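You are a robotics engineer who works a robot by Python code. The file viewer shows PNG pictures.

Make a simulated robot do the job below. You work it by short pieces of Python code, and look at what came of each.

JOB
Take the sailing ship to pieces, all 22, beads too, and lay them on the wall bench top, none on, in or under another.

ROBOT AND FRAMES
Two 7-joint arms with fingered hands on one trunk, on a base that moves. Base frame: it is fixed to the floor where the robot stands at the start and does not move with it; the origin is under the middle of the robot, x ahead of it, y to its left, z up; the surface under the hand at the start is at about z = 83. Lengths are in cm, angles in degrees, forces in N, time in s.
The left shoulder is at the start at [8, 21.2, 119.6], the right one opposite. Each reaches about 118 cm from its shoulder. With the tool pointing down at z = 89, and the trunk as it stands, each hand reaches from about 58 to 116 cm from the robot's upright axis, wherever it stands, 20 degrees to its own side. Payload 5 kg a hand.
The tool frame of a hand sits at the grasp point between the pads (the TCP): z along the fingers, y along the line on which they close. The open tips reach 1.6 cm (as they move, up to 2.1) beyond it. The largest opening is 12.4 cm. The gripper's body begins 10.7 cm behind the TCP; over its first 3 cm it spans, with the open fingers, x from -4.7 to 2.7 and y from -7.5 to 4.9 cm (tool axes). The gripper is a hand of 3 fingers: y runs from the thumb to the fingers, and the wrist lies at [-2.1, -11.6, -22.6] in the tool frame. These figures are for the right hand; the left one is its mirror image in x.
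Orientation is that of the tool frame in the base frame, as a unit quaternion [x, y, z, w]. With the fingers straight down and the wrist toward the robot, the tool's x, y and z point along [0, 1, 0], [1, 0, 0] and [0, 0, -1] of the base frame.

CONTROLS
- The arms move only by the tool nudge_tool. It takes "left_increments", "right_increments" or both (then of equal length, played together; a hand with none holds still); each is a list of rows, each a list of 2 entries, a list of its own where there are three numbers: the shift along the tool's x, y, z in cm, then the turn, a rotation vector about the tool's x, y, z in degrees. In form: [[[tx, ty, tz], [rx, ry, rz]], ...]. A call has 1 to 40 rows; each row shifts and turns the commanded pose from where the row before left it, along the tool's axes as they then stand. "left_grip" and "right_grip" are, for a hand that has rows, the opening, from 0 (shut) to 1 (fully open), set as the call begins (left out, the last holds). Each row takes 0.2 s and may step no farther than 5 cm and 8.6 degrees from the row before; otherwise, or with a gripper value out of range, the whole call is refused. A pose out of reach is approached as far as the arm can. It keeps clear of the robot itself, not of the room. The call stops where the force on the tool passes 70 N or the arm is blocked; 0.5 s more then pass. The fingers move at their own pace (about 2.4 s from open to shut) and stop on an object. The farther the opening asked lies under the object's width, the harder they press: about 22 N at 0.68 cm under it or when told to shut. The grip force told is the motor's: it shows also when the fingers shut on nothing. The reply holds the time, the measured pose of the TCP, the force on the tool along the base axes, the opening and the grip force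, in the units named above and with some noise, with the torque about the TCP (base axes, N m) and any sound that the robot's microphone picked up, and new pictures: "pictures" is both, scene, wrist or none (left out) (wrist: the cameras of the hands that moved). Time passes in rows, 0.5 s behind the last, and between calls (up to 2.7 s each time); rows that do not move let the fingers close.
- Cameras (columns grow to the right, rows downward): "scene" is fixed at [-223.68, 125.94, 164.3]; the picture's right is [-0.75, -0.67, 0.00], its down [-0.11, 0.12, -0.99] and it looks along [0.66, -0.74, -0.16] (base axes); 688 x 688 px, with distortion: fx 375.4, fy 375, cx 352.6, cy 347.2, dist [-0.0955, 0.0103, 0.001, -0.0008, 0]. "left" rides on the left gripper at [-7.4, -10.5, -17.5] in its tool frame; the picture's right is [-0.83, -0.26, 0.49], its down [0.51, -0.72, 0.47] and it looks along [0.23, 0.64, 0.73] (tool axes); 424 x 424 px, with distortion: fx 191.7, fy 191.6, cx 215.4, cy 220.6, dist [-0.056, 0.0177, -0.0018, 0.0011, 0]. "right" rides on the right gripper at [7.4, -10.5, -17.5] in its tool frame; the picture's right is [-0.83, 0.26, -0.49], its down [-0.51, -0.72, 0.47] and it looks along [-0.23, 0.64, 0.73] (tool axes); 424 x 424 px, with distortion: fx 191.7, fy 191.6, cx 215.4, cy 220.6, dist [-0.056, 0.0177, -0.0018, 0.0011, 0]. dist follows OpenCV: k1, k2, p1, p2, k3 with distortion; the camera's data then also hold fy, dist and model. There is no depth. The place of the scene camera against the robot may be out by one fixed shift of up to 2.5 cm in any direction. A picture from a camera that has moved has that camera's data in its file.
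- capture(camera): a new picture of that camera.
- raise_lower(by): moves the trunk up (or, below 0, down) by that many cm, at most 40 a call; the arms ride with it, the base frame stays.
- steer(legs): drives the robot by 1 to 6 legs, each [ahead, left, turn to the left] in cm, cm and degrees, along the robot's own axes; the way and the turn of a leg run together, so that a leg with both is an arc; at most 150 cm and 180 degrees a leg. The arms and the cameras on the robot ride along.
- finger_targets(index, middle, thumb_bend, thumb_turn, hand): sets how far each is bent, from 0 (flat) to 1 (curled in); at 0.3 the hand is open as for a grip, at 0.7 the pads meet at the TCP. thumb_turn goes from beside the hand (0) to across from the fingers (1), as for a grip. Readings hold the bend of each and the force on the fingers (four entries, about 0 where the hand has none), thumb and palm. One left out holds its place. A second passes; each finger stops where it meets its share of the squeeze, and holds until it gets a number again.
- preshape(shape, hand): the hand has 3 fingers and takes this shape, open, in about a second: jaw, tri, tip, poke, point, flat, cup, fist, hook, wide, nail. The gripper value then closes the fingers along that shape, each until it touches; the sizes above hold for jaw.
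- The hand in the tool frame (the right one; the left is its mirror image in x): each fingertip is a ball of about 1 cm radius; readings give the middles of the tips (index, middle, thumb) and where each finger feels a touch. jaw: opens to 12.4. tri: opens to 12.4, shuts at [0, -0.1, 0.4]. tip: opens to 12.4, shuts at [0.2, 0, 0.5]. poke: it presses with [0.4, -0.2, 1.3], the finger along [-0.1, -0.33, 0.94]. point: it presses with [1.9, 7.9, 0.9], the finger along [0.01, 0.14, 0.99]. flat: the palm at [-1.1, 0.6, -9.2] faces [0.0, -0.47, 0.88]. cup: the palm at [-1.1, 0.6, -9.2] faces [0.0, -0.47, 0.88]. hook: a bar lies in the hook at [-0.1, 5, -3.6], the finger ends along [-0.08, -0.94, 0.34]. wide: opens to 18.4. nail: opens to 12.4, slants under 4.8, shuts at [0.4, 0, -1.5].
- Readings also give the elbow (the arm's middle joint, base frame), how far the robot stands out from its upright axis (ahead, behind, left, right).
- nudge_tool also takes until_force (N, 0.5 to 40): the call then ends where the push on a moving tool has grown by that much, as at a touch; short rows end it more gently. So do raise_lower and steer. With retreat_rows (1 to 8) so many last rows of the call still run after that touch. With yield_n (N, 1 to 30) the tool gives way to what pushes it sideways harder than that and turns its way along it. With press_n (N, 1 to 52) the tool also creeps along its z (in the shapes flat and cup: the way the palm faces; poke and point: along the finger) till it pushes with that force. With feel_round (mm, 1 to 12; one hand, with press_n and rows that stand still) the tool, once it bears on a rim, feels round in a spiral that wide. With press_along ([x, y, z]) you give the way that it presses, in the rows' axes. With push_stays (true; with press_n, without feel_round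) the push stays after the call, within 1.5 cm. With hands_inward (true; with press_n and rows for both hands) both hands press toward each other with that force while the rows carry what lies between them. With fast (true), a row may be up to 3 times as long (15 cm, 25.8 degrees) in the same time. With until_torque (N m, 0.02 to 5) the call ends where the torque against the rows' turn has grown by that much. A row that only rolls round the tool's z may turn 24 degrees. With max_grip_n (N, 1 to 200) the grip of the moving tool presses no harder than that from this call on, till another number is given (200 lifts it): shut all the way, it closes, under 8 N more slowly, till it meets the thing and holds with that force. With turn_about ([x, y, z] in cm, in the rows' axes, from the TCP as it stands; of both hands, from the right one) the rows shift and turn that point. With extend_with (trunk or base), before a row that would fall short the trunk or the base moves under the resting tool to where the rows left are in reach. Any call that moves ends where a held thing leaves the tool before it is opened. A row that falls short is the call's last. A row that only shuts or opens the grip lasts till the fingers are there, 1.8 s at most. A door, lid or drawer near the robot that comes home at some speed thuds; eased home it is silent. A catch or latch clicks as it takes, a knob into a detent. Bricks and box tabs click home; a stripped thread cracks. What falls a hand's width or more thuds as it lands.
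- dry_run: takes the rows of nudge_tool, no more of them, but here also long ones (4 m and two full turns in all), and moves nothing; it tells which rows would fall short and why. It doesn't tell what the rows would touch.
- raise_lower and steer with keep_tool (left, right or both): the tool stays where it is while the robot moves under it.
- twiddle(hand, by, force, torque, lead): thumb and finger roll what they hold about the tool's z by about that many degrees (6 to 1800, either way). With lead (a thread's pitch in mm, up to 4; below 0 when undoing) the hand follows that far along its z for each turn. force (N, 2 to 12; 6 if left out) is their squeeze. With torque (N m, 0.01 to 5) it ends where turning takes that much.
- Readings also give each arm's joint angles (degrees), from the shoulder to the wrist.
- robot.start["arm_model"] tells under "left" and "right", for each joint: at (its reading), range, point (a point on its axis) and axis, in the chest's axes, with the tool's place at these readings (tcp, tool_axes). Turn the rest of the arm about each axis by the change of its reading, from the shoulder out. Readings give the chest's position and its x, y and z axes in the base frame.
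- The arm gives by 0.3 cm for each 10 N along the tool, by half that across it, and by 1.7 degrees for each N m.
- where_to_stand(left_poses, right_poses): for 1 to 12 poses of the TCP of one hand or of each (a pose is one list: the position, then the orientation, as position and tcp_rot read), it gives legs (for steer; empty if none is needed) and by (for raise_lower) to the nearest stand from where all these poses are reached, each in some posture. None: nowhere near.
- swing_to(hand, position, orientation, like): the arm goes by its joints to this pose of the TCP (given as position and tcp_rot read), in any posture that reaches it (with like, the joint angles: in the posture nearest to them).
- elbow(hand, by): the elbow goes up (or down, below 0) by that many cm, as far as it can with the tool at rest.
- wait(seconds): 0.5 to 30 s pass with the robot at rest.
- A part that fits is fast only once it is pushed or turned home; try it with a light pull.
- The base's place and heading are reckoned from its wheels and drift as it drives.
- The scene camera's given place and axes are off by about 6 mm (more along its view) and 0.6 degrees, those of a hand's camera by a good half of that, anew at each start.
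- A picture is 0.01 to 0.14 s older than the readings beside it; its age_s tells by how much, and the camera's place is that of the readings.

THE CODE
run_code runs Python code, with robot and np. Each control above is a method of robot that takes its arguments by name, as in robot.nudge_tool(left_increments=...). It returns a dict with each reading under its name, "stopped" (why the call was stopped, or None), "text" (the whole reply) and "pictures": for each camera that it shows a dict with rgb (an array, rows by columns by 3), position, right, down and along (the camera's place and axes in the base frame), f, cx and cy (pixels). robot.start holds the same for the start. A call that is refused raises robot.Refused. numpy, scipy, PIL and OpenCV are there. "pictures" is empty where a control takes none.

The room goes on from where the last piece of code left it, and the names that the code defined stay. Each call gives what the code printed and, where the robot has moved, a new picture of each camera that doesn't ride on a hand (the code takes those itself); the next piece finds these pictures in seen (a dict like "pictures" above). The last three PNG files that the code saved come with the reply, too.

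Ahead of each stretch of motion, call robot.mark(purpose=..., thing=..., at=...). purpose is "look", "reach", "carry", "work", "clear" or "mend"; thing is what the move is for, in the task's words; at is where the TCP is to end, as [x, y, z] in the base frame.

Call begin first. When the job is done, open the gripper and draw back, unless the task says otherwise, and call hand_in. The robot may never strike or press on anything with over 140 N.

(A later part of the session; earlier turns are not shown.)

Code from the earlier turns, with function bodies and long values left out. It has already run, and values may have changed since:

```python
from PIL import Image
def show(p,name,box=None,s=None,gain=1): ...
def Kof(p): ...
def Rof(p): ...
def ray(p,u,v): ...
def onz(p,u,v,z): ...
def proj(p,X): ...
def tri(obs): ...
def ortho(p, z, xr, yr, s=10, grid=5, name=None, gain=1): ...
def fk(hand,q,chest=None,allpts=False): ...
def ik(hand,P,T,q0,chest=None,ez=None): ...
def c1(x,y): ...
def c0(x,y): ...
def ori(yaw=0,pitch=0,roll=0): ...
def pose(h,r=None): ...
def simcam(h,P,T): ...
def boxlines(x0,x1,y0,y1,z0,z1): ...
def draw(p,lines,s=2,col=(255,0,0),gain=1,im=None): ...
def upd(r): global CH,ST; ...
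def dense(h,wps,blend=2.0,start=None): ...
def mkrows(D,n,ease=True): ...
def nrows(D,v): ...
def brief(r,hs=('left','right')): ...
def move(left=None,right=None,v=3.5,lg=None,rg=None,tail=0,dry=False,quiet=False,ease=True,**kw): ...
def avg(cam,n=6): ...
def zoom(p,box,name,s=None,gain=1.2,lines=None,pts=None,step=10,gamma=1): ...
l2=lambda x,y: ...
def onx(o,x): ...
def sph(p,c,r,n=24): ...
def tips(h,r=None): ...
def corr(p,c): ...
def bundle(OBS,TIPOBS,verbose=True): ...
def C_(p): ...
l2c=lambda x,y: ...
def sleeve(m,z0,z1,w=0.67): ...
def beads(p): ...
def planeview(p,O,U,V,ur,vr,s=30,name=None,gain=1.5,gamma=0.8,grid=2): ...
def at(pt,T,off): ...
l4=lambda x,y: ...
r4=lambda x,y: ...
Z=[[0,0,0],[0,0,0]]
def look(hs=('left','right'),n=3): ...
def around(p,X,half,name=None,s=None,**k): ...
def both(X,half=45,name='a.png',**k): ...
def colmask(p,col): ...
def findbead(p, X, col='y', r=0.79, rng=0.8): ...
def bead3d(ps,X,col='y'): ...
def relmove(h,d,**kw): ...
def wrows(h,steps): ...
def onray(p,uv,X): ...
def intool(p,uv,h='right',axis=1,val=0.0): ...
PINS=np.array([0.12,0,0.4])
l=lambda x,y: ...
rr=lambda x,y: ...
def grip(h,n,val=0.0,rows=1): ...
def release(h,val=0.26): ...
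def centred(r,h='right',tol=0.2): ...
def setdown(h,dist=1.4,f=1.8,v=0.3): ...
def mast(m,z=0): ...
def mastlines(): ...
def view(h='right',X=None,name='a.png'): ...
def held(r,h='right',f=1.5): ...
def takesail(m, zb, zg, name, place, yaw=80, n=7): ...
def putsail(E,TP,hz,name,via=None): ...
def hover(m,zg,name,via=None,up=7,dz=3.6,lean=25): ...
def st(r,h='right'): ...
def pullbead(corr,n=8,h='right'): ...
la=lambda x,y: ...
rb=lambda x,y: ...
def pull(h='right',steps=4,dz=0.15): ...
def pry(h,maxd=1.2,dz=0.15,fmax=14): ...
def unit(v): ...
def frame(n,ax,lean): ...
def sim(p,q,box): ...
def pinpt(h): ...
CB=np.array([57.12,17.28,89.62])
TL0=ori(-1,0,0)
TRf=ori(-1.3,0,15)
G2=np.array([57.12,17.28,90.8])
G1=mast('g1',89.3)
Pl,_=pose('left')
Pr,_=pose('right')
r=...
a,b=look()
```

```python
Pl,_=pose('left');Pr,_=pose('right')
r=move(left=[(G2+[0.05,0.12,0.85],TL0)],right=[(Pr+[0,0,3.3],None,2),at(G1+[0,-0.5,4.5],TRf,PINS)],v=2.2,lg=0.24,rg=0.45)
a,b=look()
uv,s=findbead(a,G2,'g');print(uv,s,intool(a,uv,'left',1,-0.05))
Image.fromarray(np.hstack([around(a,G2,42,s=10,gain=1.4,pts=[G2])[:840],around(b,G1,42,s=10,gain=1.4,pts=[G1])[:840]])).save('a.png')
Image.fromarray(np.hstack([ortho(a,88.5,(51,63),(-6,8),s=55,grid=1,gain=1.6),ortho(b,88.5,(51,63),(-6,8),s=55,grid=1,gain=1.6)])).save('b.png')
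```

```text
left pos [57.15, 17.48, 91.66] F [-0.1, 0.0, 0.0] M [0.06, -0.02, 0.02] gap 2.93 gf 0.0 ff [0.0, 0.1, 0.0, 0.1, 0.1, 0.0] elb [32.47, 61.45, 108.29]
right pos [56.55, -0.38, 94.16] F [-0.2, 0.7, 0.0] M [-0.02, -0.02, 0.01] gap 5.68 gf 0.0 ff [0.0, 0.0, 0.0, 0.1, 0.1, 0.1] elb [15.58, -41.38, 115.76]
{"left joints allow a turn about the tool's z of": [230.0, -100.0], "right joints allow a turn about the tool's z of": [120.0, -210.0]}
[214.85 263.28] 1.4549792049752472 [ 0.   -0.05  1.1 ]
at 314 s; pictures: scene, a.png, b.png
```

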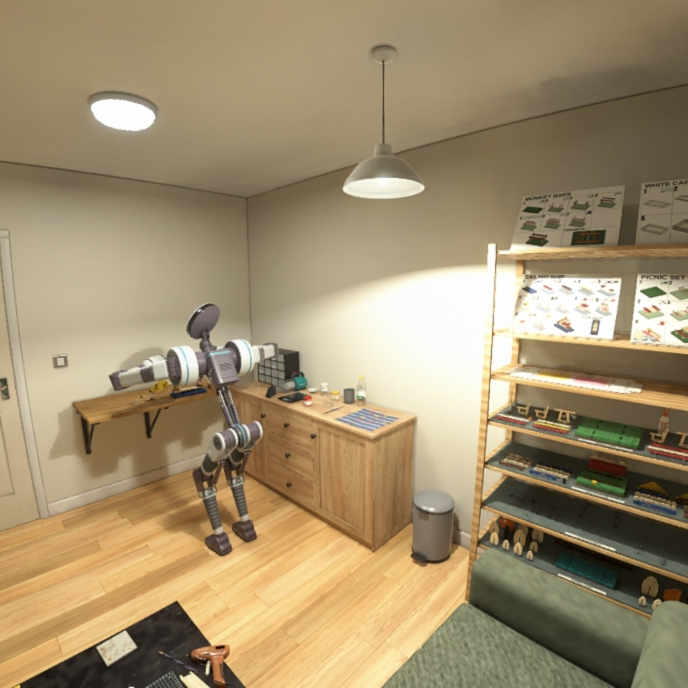

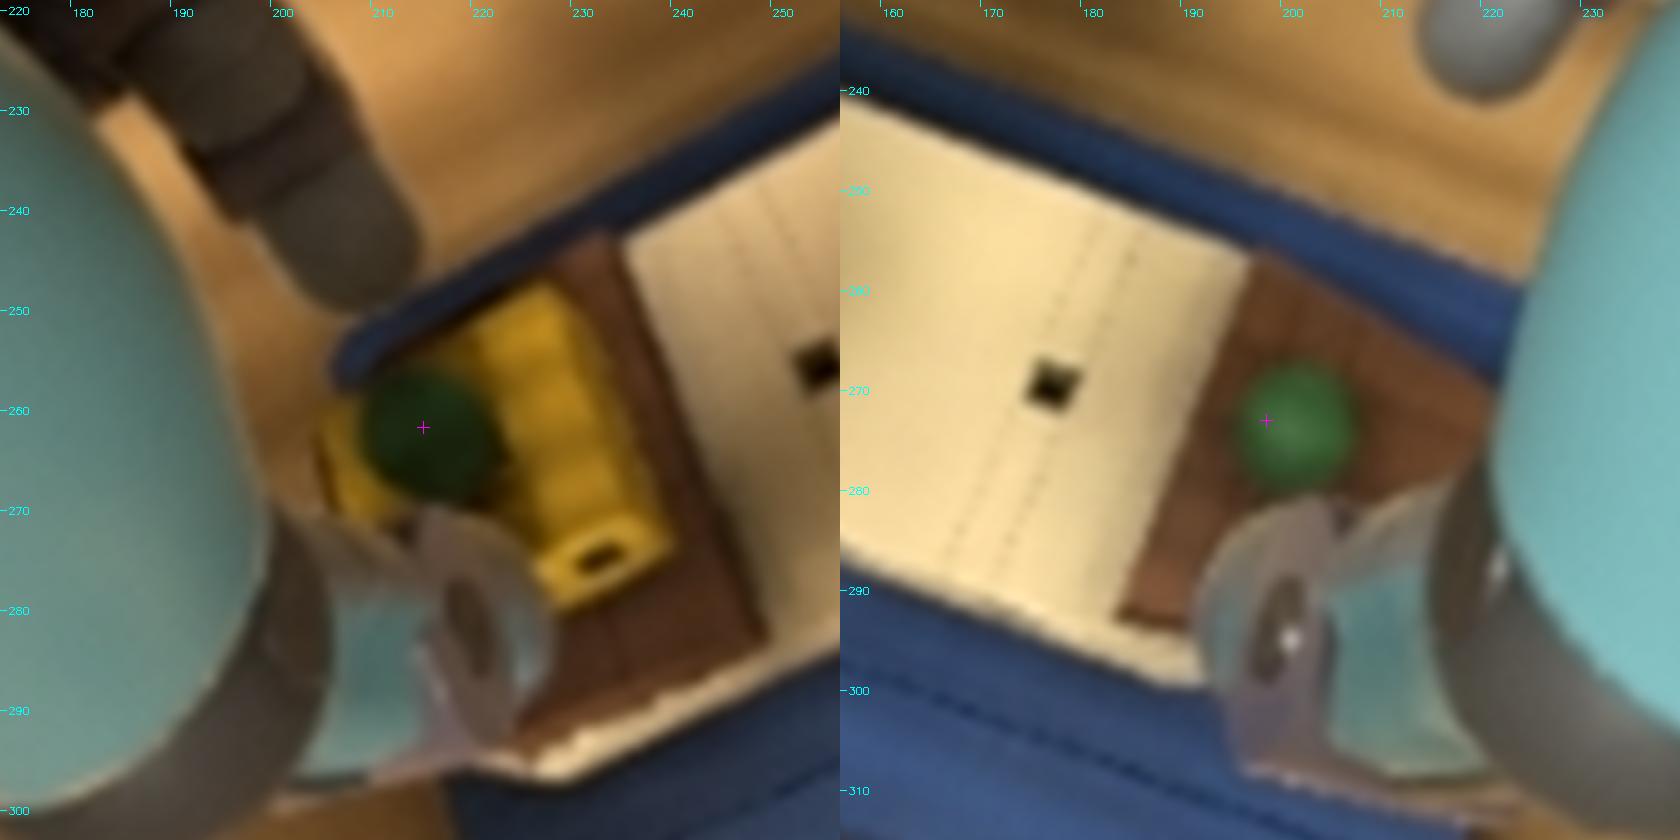

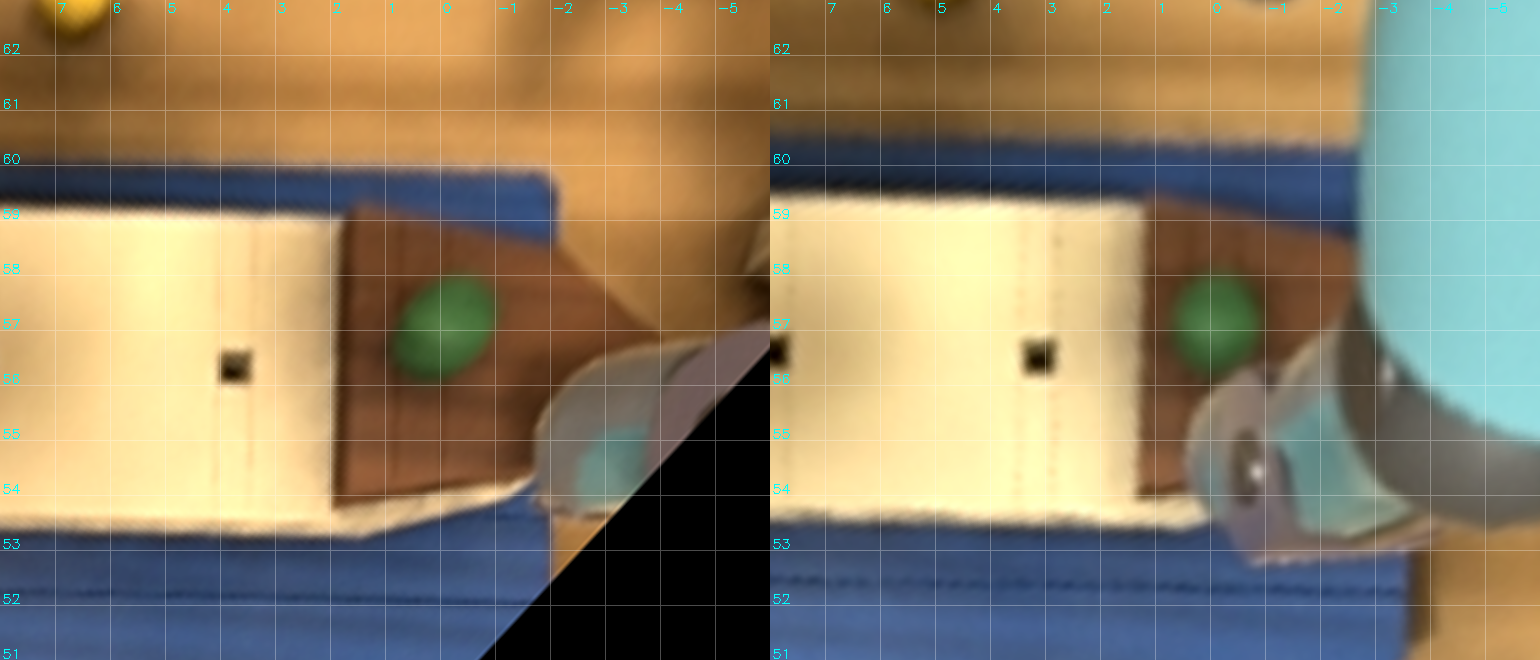

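```python
q=intool(a,(215.8,262.7),'left',1,-0.05);print(q, intool(a,(215.8,262.7),'left',2,0.85))
print(tri([(a,215.8,262.7),(b,*findbead(b,G2,'g')[0])]))
q2=intool(a,(215.8,262.7),'left',2,0.87)
d=[q2[0]+0.13,q2[1]+0.05,0.13];print(d)
r=upd(robot.nudge_tool(left_increments=[[[float(x) for x in d],[0,0,0]]]))
r=grip('left',3.5)
if not held(r,'left',1.0): r=upd(robot.nudge_tool(left_increments=[Z]*3));st(r,'left')
centred(r,'left')
a=look(['left'])[0];around(a,G2,42,'a.png',s=10,gain=1.8)
```

```text
[-0.14 -0.05  1.08] [-0.23 -0.18  0.85]
(array([57.45, 17.59, 89.98]), [array([-0.1, -0.1]), array([-0. ,  0.1])])
[np.float64(-0.09133936049360958), np.float64(-0.12125119832785884), 0.13]
left pos [57.06, 17.32, 91.48] F [0.3, 0.3, 1.3] M [-0.02, -0.03, 0.02] gap 0.93 gf 3.3 ff [4.1, 0.0, 0.0, 0.0, 3.4, 0.1] elb [32.24, 61.5, 108.08]
{'left_mean force': [0.48, -0.16, 0.2], 'left_touch': [[-0.13, 0.62, 0.63], None, [-0.14, -0.98, 0.38]], 'right_mean force': [-0.02, 0.09, -0.11], "left joints allow a turn about the tool's z of": [230.0, -100.0]}
[[-0.3, 1.27, 0.61], [1.2, -0.42, -6.02], [-0.03, -1.81, 0.52]]
off 0.03
at 316 s; pictures: scene, a.png
```

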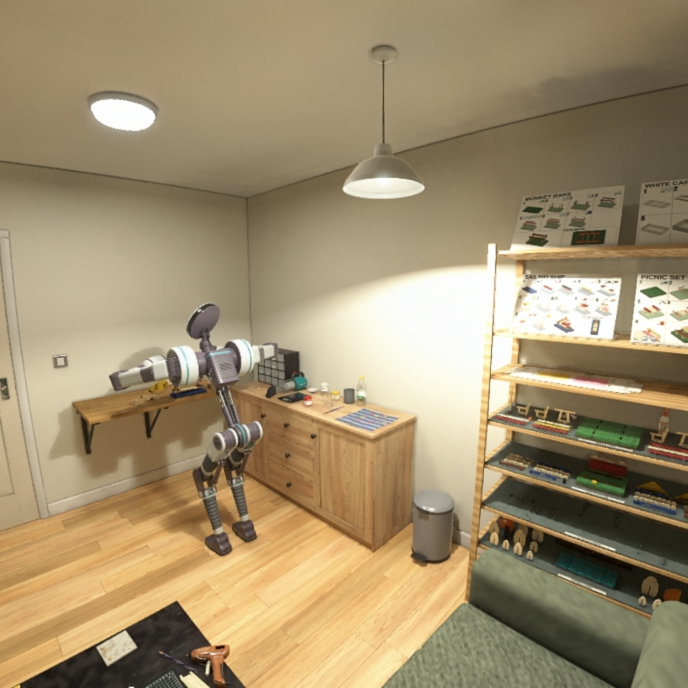

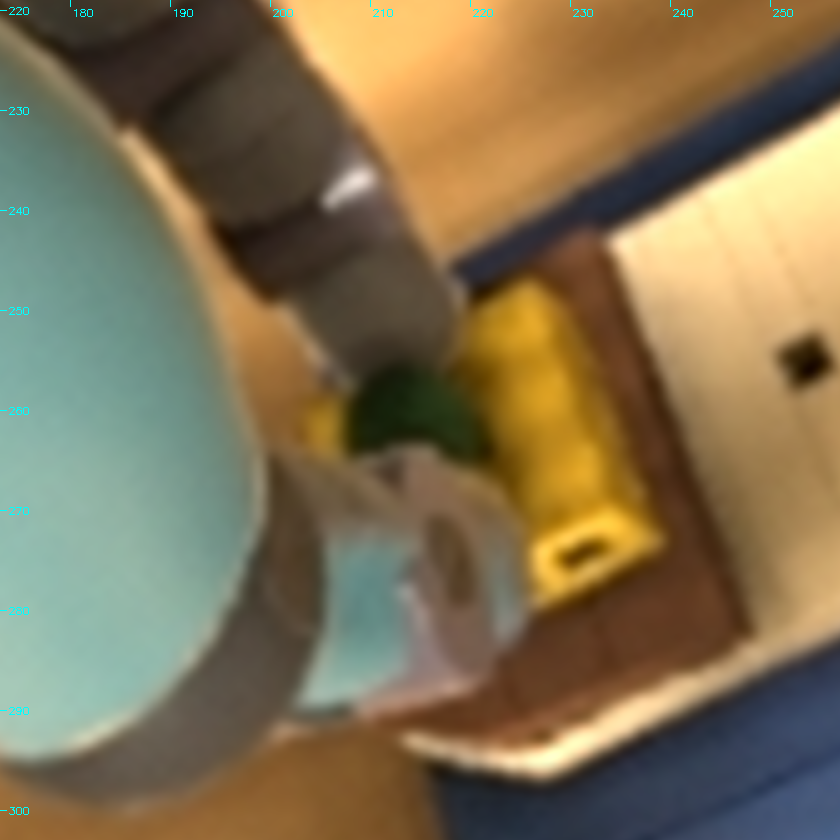

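```python
E=np.array([68.5,14,85.3])
robot.mark(purpose="carry",thing="aft green bead",at=list(map(float,E)))
P,T=pose('left')
r=move(left=[(P+[0,0,1.6],None)],v=0.6,until_force=4,quiet=True);st(r,'left')
if held(r,'left',1.0):
    r=move(left=[(P+[3,-0.5,2.2],None,2),([67.5,14.3,91],None,3),(E,None)],v=2.6,quiet=True);st(r,'left')
    if held(r,'left',1.0):
        r=setdown('left',0.6,f=1.8,v=0.2)
        robot.mark(purpose="clear",thing="aft green bead",at=list(map(float,E+[0,0,6])))
        r=release('left',0.26)
a,b=look()
Image.fromarray(np.hstack([around(a,pinpt('left'),70,s=6,gain=1.5)[:840],around(b,np.array([60,12,88]),70,s=6,gain=1.3)[:840]])).save('a.png')
```

```text
z 93.15 F [-0.3, 0.2, -0.1] ff 2.5 2.5 touch [[-0.22, 0.45, 0.48], None, [-0.01, -1.04, 0.34]] tips [-0.34, 0.9, 0.49] [0.03, -1.62, 0.42] None None
  z 85.49 F [-0.6, 0.0, 0.0] ff 2.8 2.7 touch [[-0.31, 0.49, 0.46], None, [-0.07, -1.01, 0.4]] tips [-0.34, 0.9, 0.49] [0.0, -1.48, 0.3] None None
left pos [68.54, 13.99, 84.79] F [0.0, 0.5, 1.2] M [0.02, -0.02, 0.01] gap 0.36 gf 3.0 ff [3.2, 0.1, 0.0, 0.1, 2.8, 0.0] elb [33.99, 54.35, 105.95]
{'left_touch': [[-0.33, 0.66, 0.73], None, [-0.11, -0.96, 0.42]], "left joints allow a turn about the tool's z of": [140.0, -120.0]}
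at 323 s; pictures: scene, a.png
```

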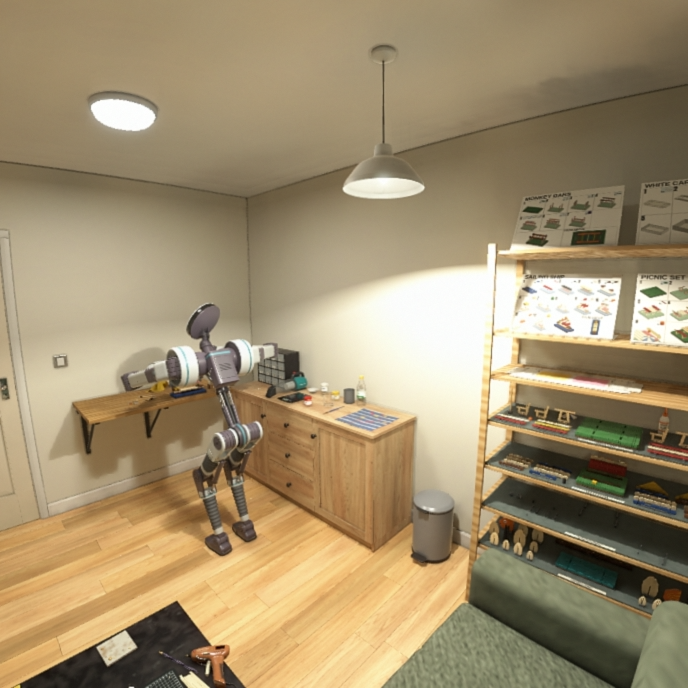

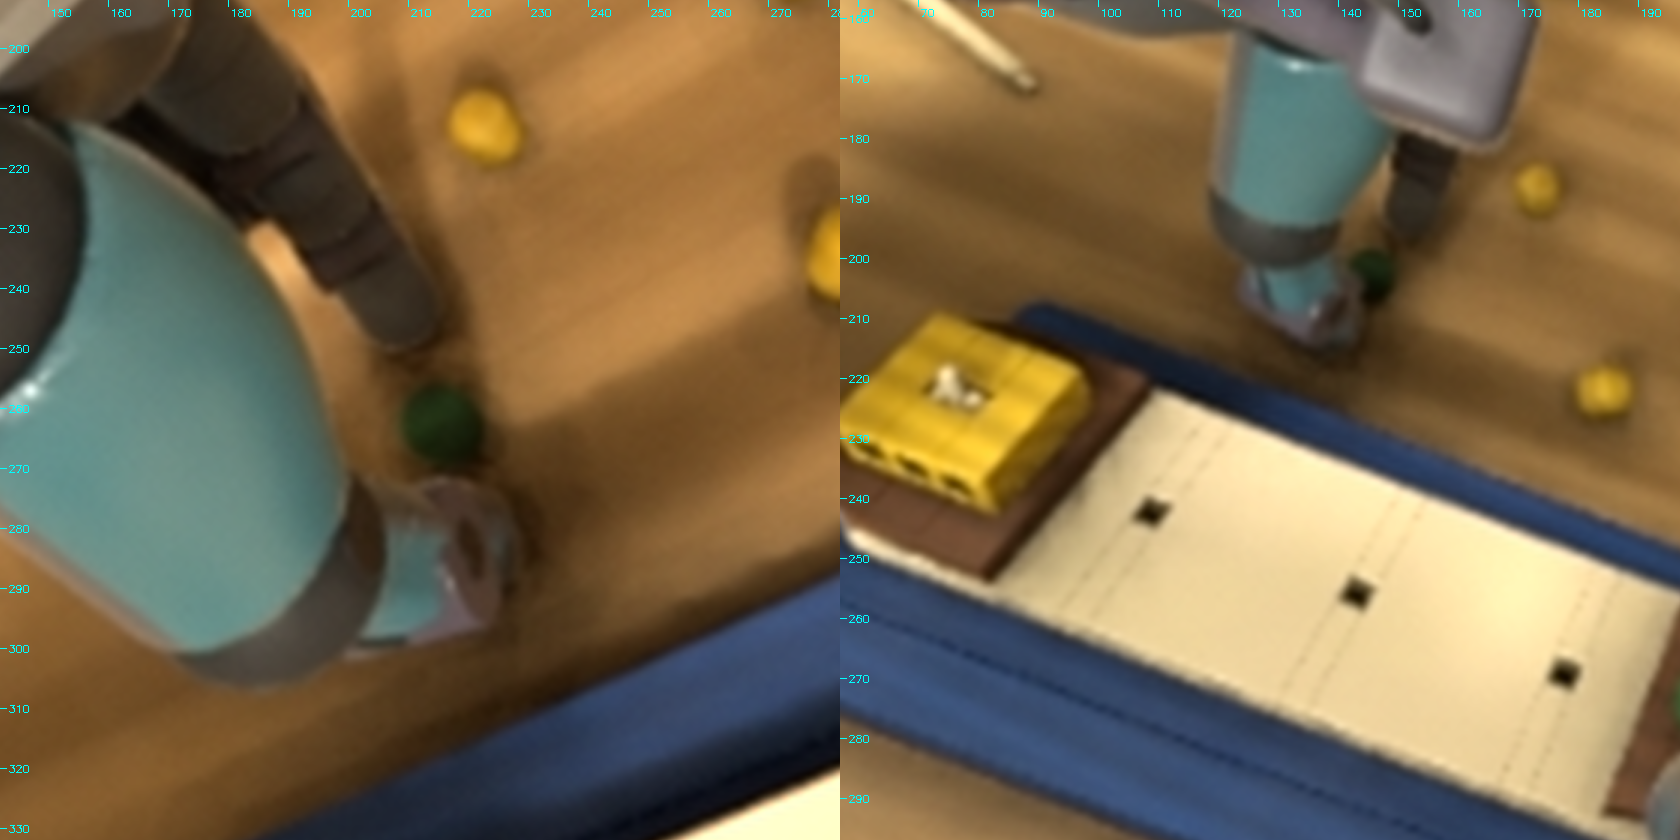

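```python
TLh=ori(-1.3,0,-30);HD=np.array([56.9,8.6,90.4])
FD=np.array([56.72,0.3,90.3])
robot.mark(purpose="reach",thing="fore deck under the fore green bead, and the deck to hold",at=list(map(float,FD)))
Pl,_=pose('left')
r=move(left=[(Pl+[0,0,6],None,3),(HD+[2,1,4],TLh,2),(HD,TLh)],right=[(FD,TRf)],v=2.6,lg=0.21)
r=setdown('left',1.2,f=6,v=0.2)
P,T=pose('left');print('nail z',[(P+T@np.array(t))[2] for t in (r.get('left_touch') or []) if t])
a,b=look()
Image.fromarray(np.hstack([around(a,G1+[0,2,0],56,s=7,gain=1.5)[:780],around(b,G1,42,s=10,gain=1.5)[:780]])).save('a.png')
```

```text
left pos [56.93, 8.43, 90.27] F [0.8, -0.7, 1.1] M [0.02, -0.04, 0.0] gap 2.74 gf 0.1 ff [0.0, 0.0, 0.1, 0.0, 0.0, 0.0] elb [28.68, 61.67, 99.89]
right pos [56.89, 0.4, 89.98] F [-0.5, -0.4, 0.7] M [0.03, -0.01, 0.01] gap 5.68 gf 0.1 ff [0.0, 0.1, 0.1, 0.0, 0.0, 0.0] elb [16.21, -40.65, 114.29]
{"left joints allow a turn about the tool's z of": [50.0, -110.0], "right joints allow a turn about the tool's z of": [120.0, -210.0]}
STOPPED: stopped in row 6 (left hand): the force on the tool changed by as much as was asked; the commanded pose now lies on the row's line, as far along as the tool got
left pos [56.87, 8.5, 89.41] F [-1.7, -0.3, 1.6] M [-0.03, 0.04, 0.06] gap 2.74 gf 0.1 ff [0.1, 0.1, 0.0, 0.0, 2.3, 0.0] elb [28.19, 61.72, 99.46]
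{'left_touch': [None, None, [0.78, -2.61, 1.45]], "left joints allow a turn about the tool's z of": [50.0, -110.0], 'stopped in row 6 (left hand)': "the force on the tool changed by as much as was asked; the commanded pose now lies on the row's line, as far along as the tool got"}
nail z [np.float64(87.76603702463812)]
at 328 s; pictures: scene, a.png
```

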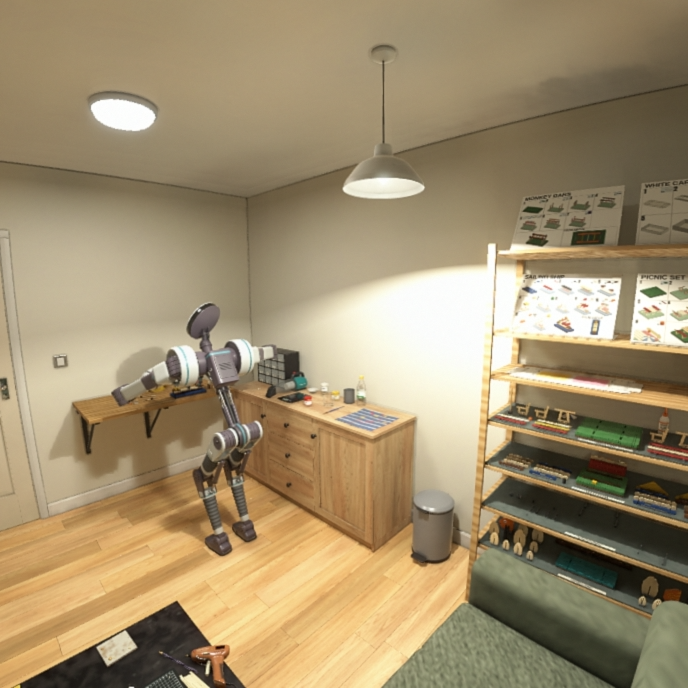

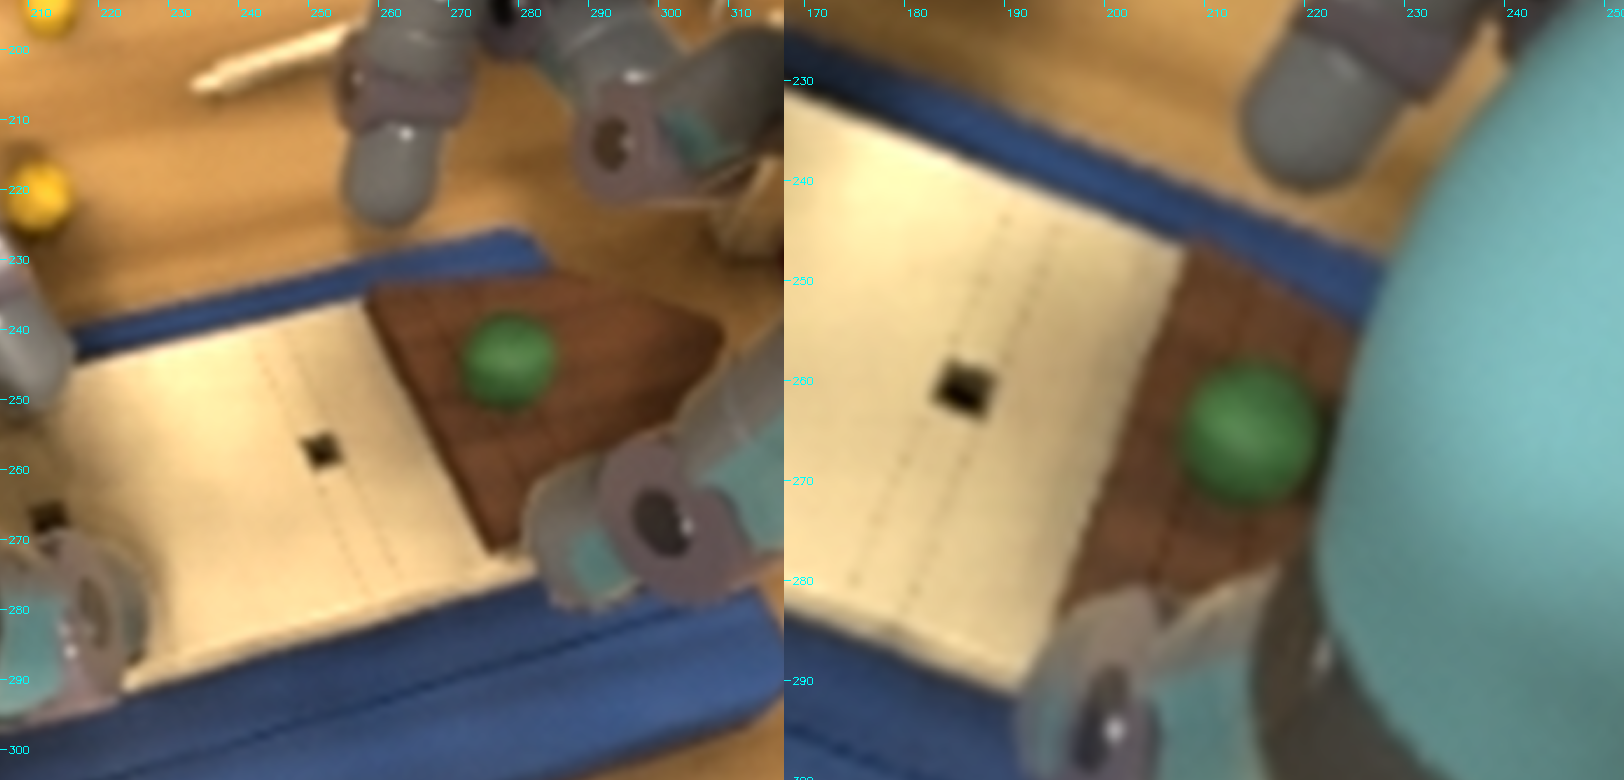

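```python
c=robot.capture(camera='right');print(intool(b,findbead(b,G1,'g')[0],'right',1,-0.1))
r=upd(robot.nudge_tool(left_increments=wrows('left',[[0,0,-0.3]]),right_increments=wrows('right',[[0,0.1,-0.12]])));brief(r)
robot.mark(purpose="work",thing="fore green bead, lifted loose by the fore deck",at=list(map(float,FD)))
r=grip('right',13)
if not held(r): r=upd(robot.nudge_tool(right_increments=[Z]*3));brief(r,['right'])
P,T=pose('right');print('touch',[(P+T@np.array(t)).round(2) for t in (r.get('right_touch') or []) if t])
a,b=look()
Image.fromarray(np.hstack([around(a,G1+[0,2,0],56,s=7,gain=1.5)[:780],around(b,G1,42,s=10,gain=1.5)[:780]])).save('a.png')
```

```text
[-0.72 -0.1   0.49]
left pos [56.99, 8.51, 89.52] F [-0.3, 0.0, 6.9] M [0.0, 0.2, 0.03] gap 2.74 gf 0.1 ff [0.1, 0.0, 0.0, 0.0, 7.0, 0.0] elb [28.47, 61.71, 99.03]
right pos [56.94, 0.47, 90.08] F [0.2, 0.5, 0.3] M [0.01, -0.01, 0.01] gap 5.68 gf 0.1 ff [0.1, 0.1, 0.0, 0.0, 0.1, 0.0] elb [16.54, -40.82, 114.62]
{'left_touch': [None, None, [0.72, -2.62, 1.5]], "left joints allow a turn about the tool's z of": [50.0, -110.0], "right joints allow a turn about the tool's z of": [120.0, -210.0]}
right pos [56.94, 0.47, 90.09] F [-0.4, -0.3, -0.2] M [0.03, 0.0, -0.01] gap 2.88 gf 6.8 ff [4.6, 0.0, 0.0, 0.1, 4.8, 0.0] elb [16.54, -40.82, 114.62]
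{'left_mean force': [-0.42, -0.97, 6.48], 'left_touch': [None, None, [0.82, -2.64, 1.5]], 'right_mean force': [-0.01, -0.04, -0.06], 'right_touch': [[0.26, 2.38, 1.5], None, [-0.07, -2.86, 1.58]], "right joints allow a turn about the tool's z of": [120.0, -210.0]}
[[0.15, 2.2, 0.51], [-1.2, -0.36, -6.29], [0.01, -2.53, 0.33]]
touch [array([59.34,  1.04, 88.71]), array([54.09,  0.87, 88.54])]
at 331 s; pictures: scene, a.png
```

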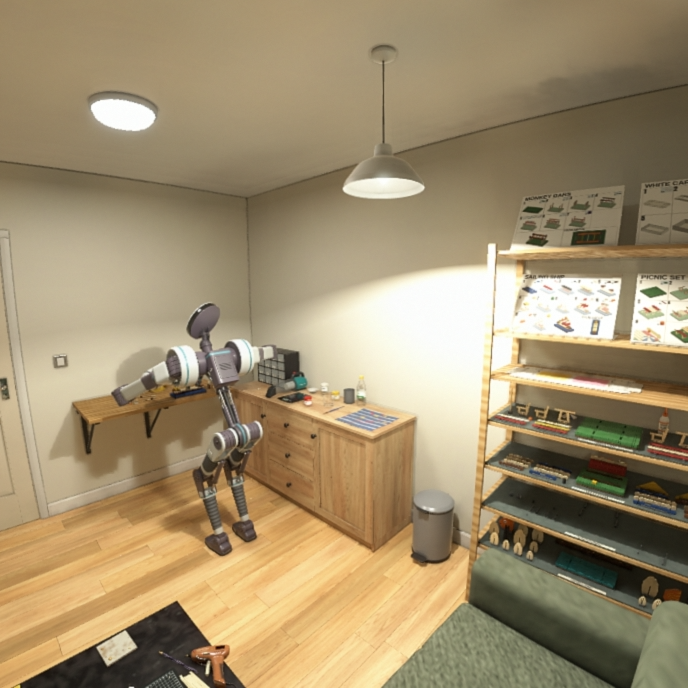

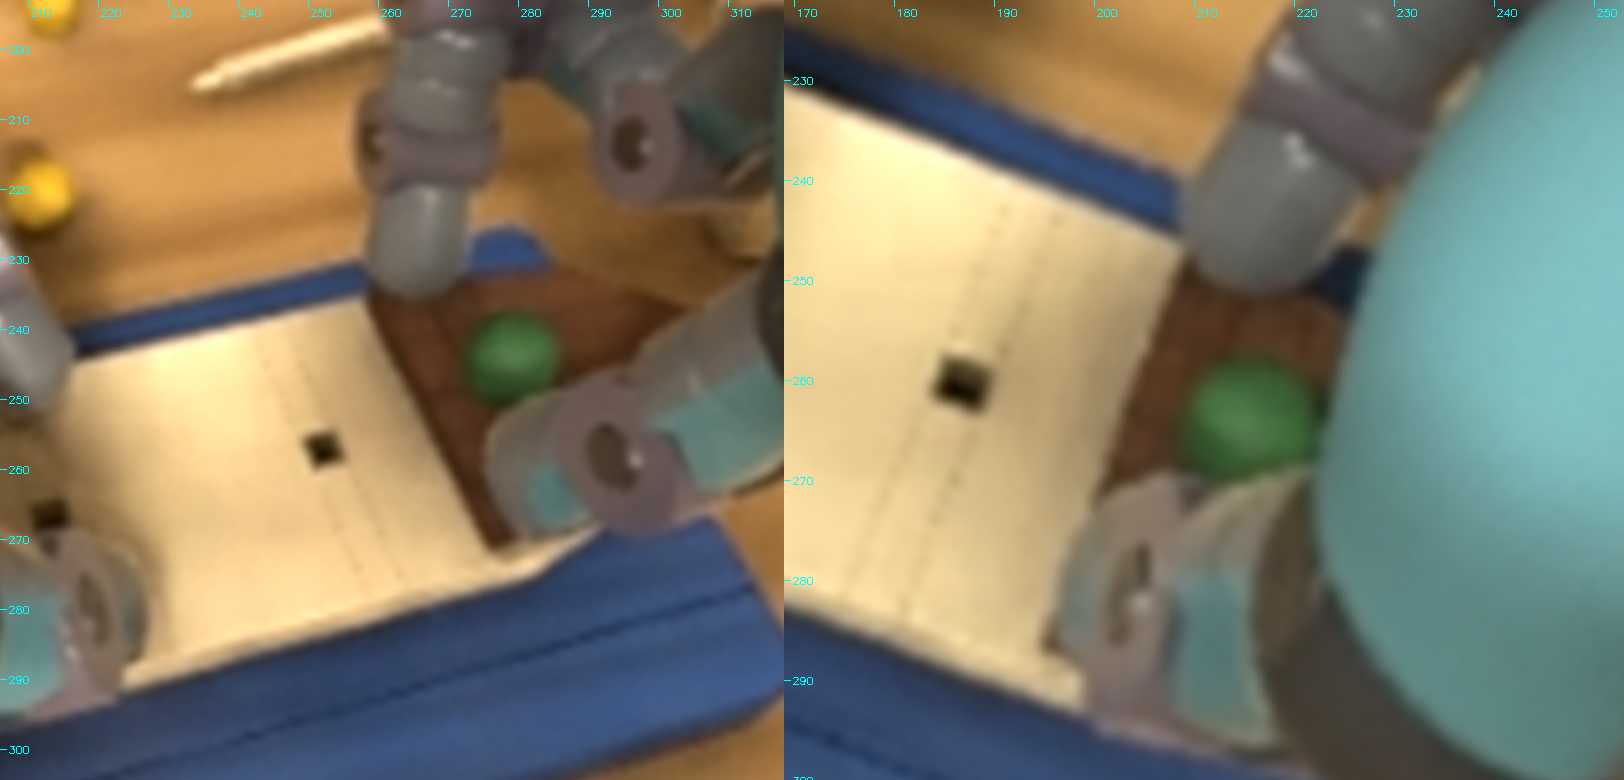

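```python
r=upd(robot.nudge_tool(right_increments=wrows('right',[[0,0,-0.17]])+[Z],right_grip=0,max_grip_n=17));st(r,'right')
P,T=pose('right');print('touch',[(P+T@np.array(t)).round(2) for t in (r.get('right_touch') or []) if t])
print(pry('right',maxd=1.0,dz=0.13,fmax=13))
a,b=look()
Image.fromarray(np.hstack([around(a,G1+[0,2,0],56,s=7,gain=1.5)[:780],around(b,G1,42,s=10,gain=1.5)[:780]])).save('a.png')
```

```text
z 90.01 F [-1.0, 0.5, 3.7] ff 12.8 13.8 touch [[0.37, 2.39, 1.62], None, [0.03, -2.87, 1.61]] tips [0.15, 2.2, 0.51] [-0.01, -2.54, 0.45] None None
touch [array([59.3 ,  1.15, 88.54]), array([54.03,  0.95, 88.46])]
0.13 z 90.2 F [0.4, -0.3, 2.2] other [0.5, -1.3, 8.9] ff [13.8, 0.0, 0.1, 0.1, 14.0, 0.0] [[0.46, 2.41, 1.63], None, [0.0, -2.94, 1.61]] None None
0.26 z 90.21 F [-2.2, 0.0, 0.0] other [0.3, -0.5, 5.1] ff [13.1, 0.1, 0.1, 0.1, 14.8, 0.0] [[0.28, 2.35, 1.61], None, [0.0, -2.88, 1.57]] None None
0.39 z 90.21 F [-1.8, -1.1, -1.2] other [-3.1, 1.2, 5.7] ff [12.9, 0.0, 0.0, 0.0, 14.1, 0.0] [[-0.04, 2.31, 1.54], None, [-0.1, -2.88, 1.6]] None None
0.52 z 90.4 F [-1.8, 1.2, 1.3] other [0.4, 0.4, 4.1] ff [2.4, 0.0, 0.1, 0.0, 4.2, 0.1] [[-0.27, 0.6, 1.24], None, [-0.29, -0.43, 0.43]] None None
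0.65 z 90.48 F [0.3, 0.8, 1.3] other [1.2, 0.3, 5.1] ff [0.9, 0.1, 0.1, 0.1, 0.8, 0.0] [[-0.18, 0.69, 0.6], None, [-0.23, -0.37, 0.51]] None None
0.78 z 90.65 F [-0.4, 1.2, 6.3] other [-0.1, 3.5, 13.3] ff [0.0, 0.0, 0.1, 0.0, 0.0, 0.0] None None None
0.91 z 90.69 F [-0.9, 1.7, 0.8] other [0.4, 0.6, 5.1] ff [0.1, 0.0, 0.1, 0.0, 0.0, 0.1] None None None
1.04 z 90.96 F [1.1, -0.4, 0.3] other [-0.6, 0.7, 6.6] ff [0.1, 0.0, 0.0, 0.0, 0.0, 0.1] None None None
none
at 338 s; pictures: scene, a.png
```

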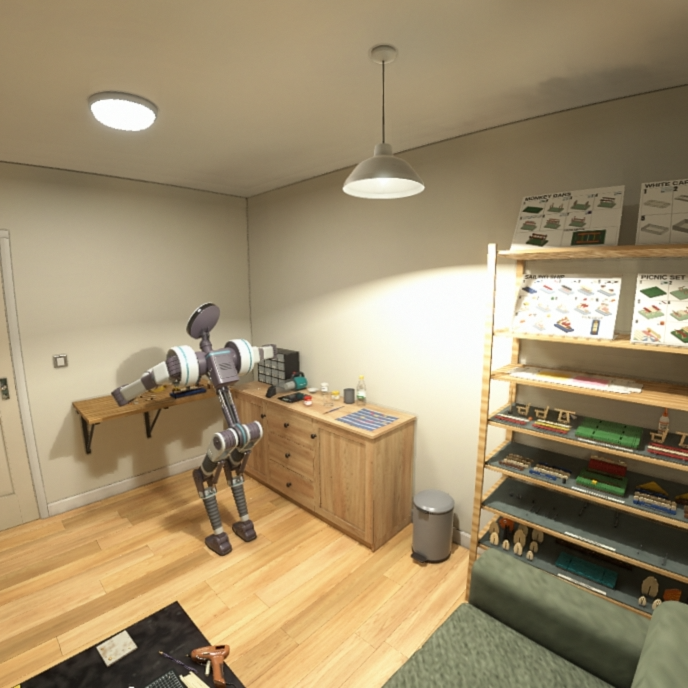

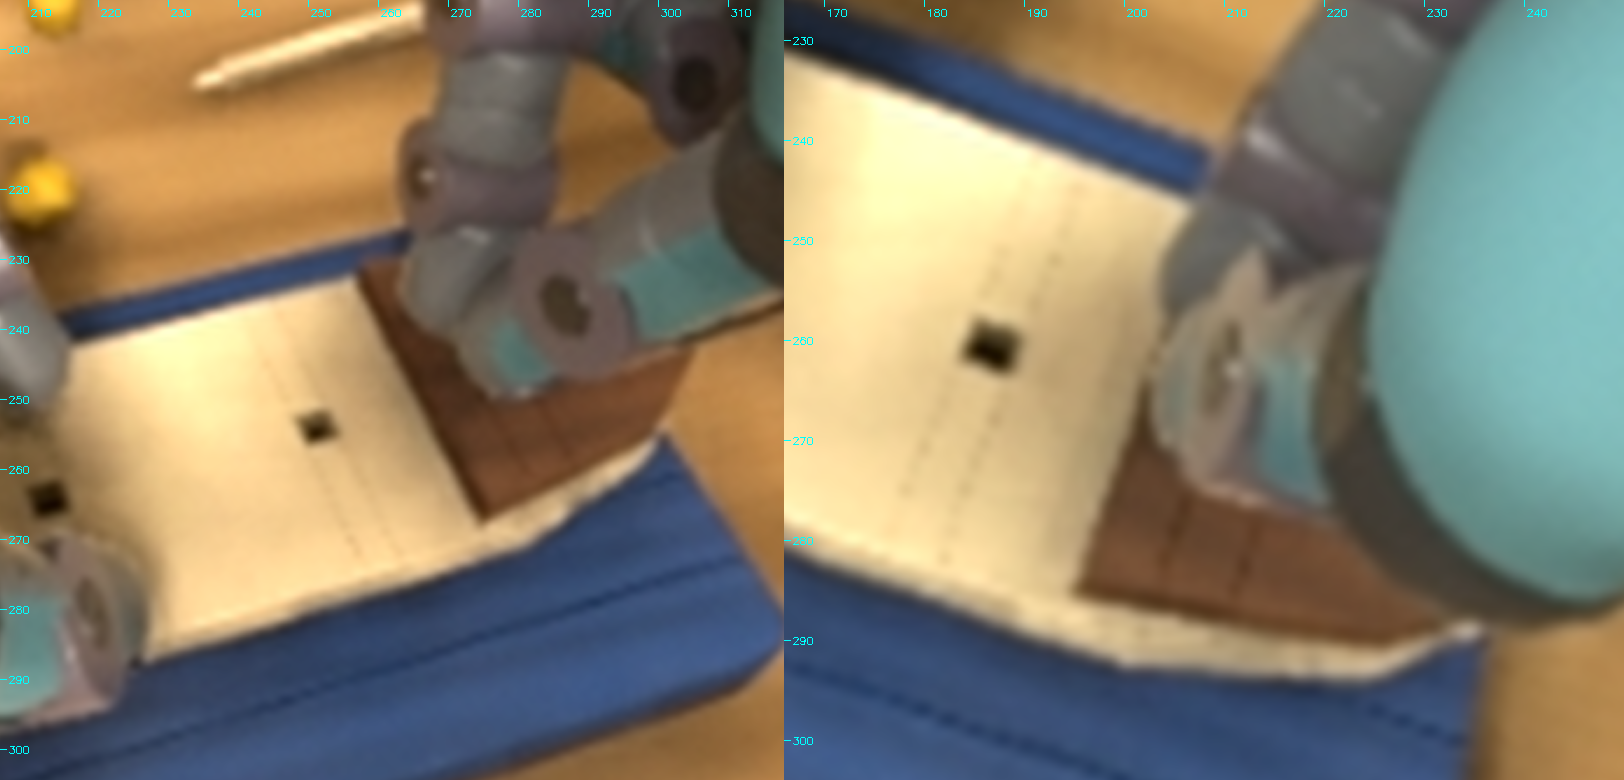

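```python
robot.mark(purpose="mend",thing="fore deck under the fore green bead",at=[57.1,-0.3,89.7])
r=release('right',0.37);brief(r)
a,b=look()
Image.fromarray(np.hstack([around(a,G1+[0,2,0],56,s=7,gain=1.5)[:780],around(b,G1,42,s=10,gain=1.5)[:780]])).save('a.png')
Image.fromarray(np.hstack([ortho(a,88.5,(51,63),(-6,8),s=55,grid=1,gain=1.6),ortho(b,88.5,(51,63),(-6,8),s=55,grid=1,gain=1.6)])).save('b.png')
```

```text
left pos [56.83, 8.64, 89.48] F [-0.7, 0.1, 5.5] M [-0.01, 0.14, -0.03] gap 2.49 gf 0.1 ff [1.0, 0.1, 0.0, 0.0, 5.5, 0.0] elb [28.28, 61.76, 99.15]
right pos [56.88, 0.28, 90.96] F [-0.3, -0.3, 0.2] M [-0.02, 0.02, -0.01] gap 4.62 gf 0.0 ff [0.1, 0.0, 0.0, 0.1, 0.1, 0.0] elb [16.31, -40.84, 114.49]
{'left_mean force': [-1.11, 0.43, 6.23], 'left_touch': [[0.6, 2.38, 1.55], None, [0.86, -2.61, 1.5]], 'right_mean force': [0.0, 0.03, -0.19], "right joints allow a turn about the tool's z of": [120.0, -210.0]}
at 340 s; pictures: scene, a.png, b.png
```

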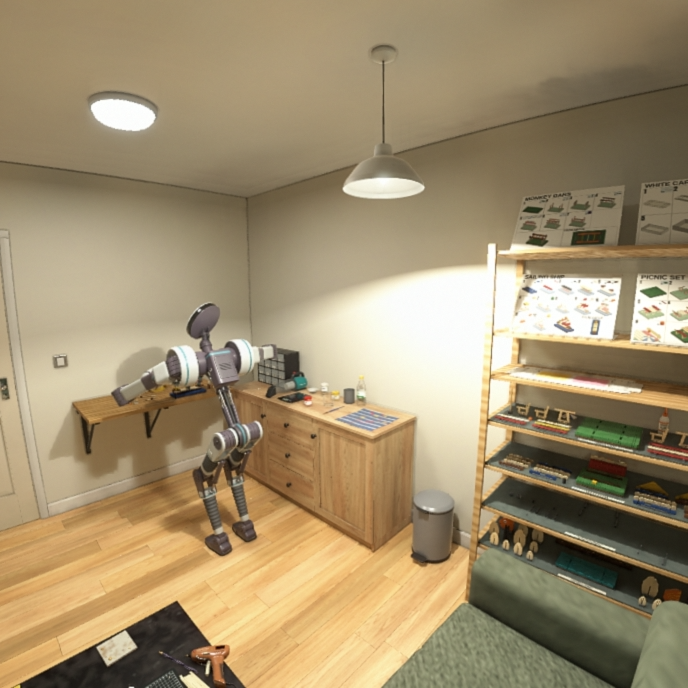

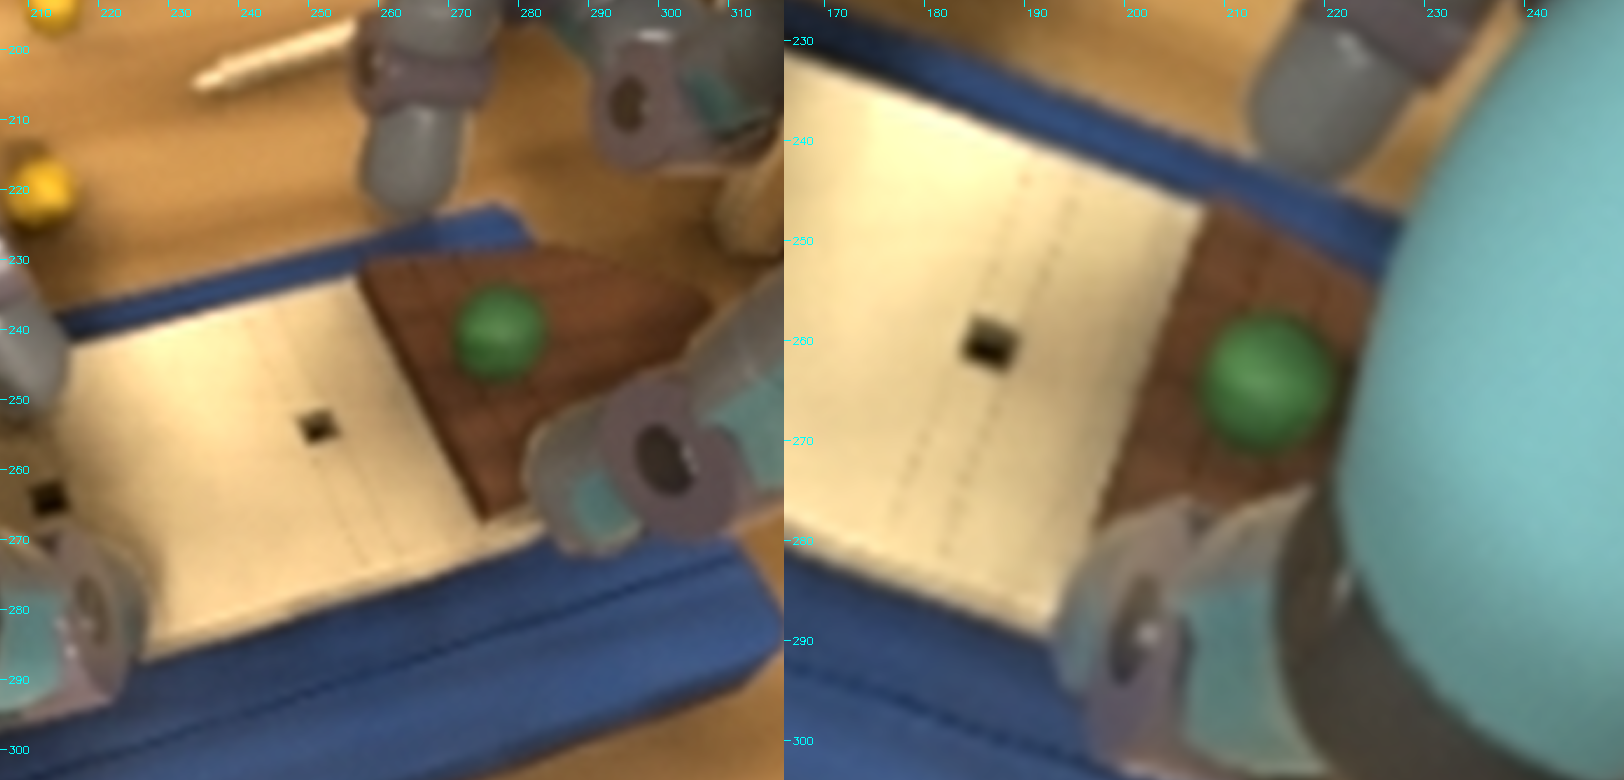

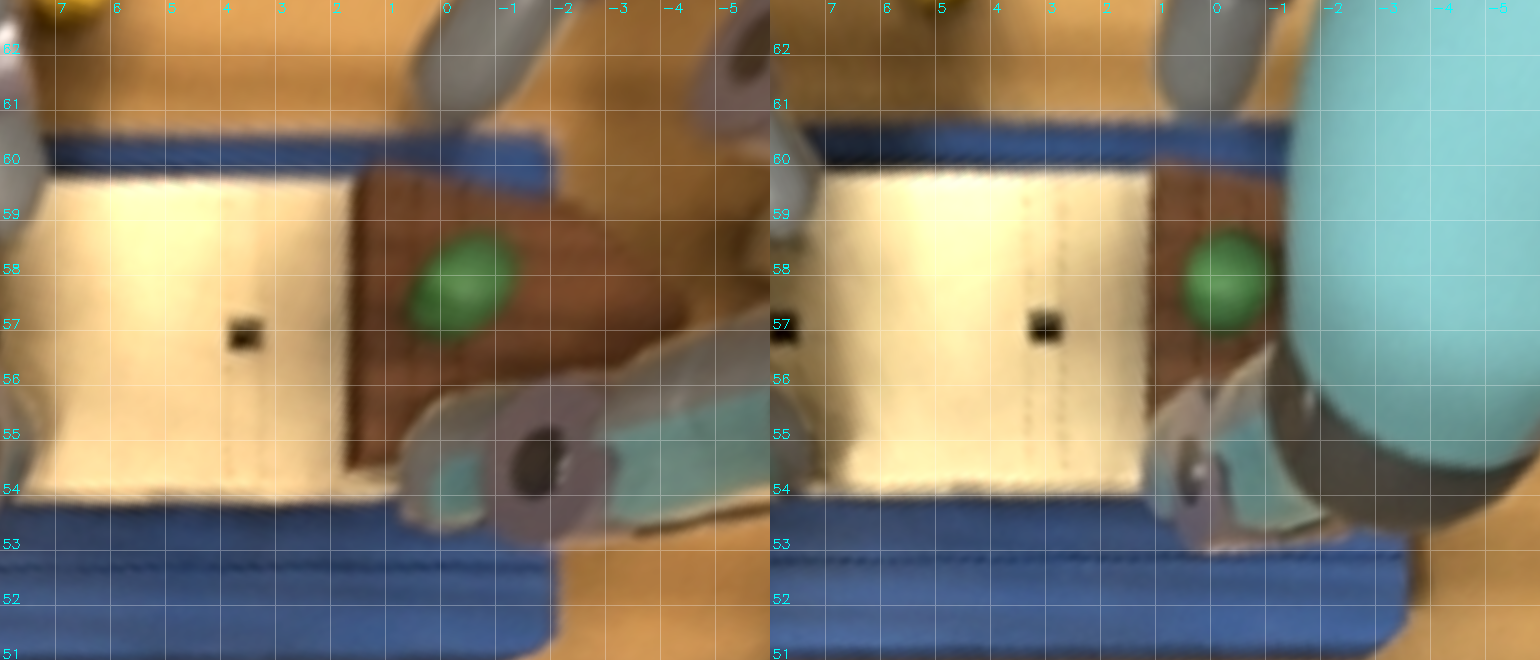

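```python
def avgpose(h,n=6):
    R_=[robot.capture(camera=h) for i in range(n)]
    if h+'_position' in R_[0]: return np.mean([q[h+'_position'] for q in R_],0)
    T=pose(h)[1];off=np.array([7.4 if h=='right' else -7.4,-10.5,-17.5])
    return np.mean([q['pictures'][h]['position'] for q in R_],0)-T@off
print(avgpose('right'),avgpose('left'))
TRf=ori(0,0,15)
r=move(right=[([57.43,-0.3,89.68],TRf)],v=0.5,until_force=3)
print(avgpose('right'))
r=grip('right',13)
if not held(r): r=upd(robot.nudge_tool(right_increments=[Z]*3));brief(r,['right'])
P,T=pose('right');print('touch',[(P+T@np.array(t)).round(2) for t in (r.get('right_touch') or []) if t])
a,b=look()
Image.fromarray(np.hstack([around(a,G1+[0,2,0],56,s=7,gain=1.5)[:780],around(b,G1,42,s=10,gain=1.5)[:780]])).save('a.png')
```

```text
[56.95  0.25 90.86] [56.95  8.65 89.58]
right pos [57.47, -0.13, 89.6] F [-0.8, 0.5, 1.3] M [0.01, 0.01, 0.02] gap 4.63 gf 0.1 ff [0.2, 0.0, 0.0, 0.0, 1.3, 0.0] elb [16.05, -40.73, 114.15]
{'left_touch': [[0.58, 2.38, 1.5], None, [0.65, -2.54, 1.43]], 'right_touch': [None, None, [-0.16, -2.88, 1.07]], "right joints allow a turn about the tool's z of": [120.0, -210.0]}
[57.5  -0.09 89.63]
right pos [57.53, -0.22, 89.83] F [-0.1, -2.5, 3.1] M [-0.08, 0.04, -0.03] gap 2.81 gf 8.0 ff [3.4, 0.0, 0.0, 0.0, 4.2, 0.0] elb [16.05, -40.73, 114.15]
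{'left_mean force': [-0.28, 0.81, 6.24], 'left_touch': [[0.62, 2.29, 1.46], None, [0.73, -2.58, 1.47]], 'right_mean force': [-0.43, -0.5, 1.63], 'right_touch': [[0.69, 2.08, 1.55], None, [0.31, -2.96, 1.57]], "right joints allow a turn about the tool's z of": [120.0, -210.0]}
[[0.2, 2.01, 0.48], [-1.15, -0.62, -6.15], [0.02, -2.54, 0.23]]
touch [array([59.61,  0.84, 88.51]), array([54.57,  0.5 , 88.41])]
at 343 s; pictures: scene, a.png
```

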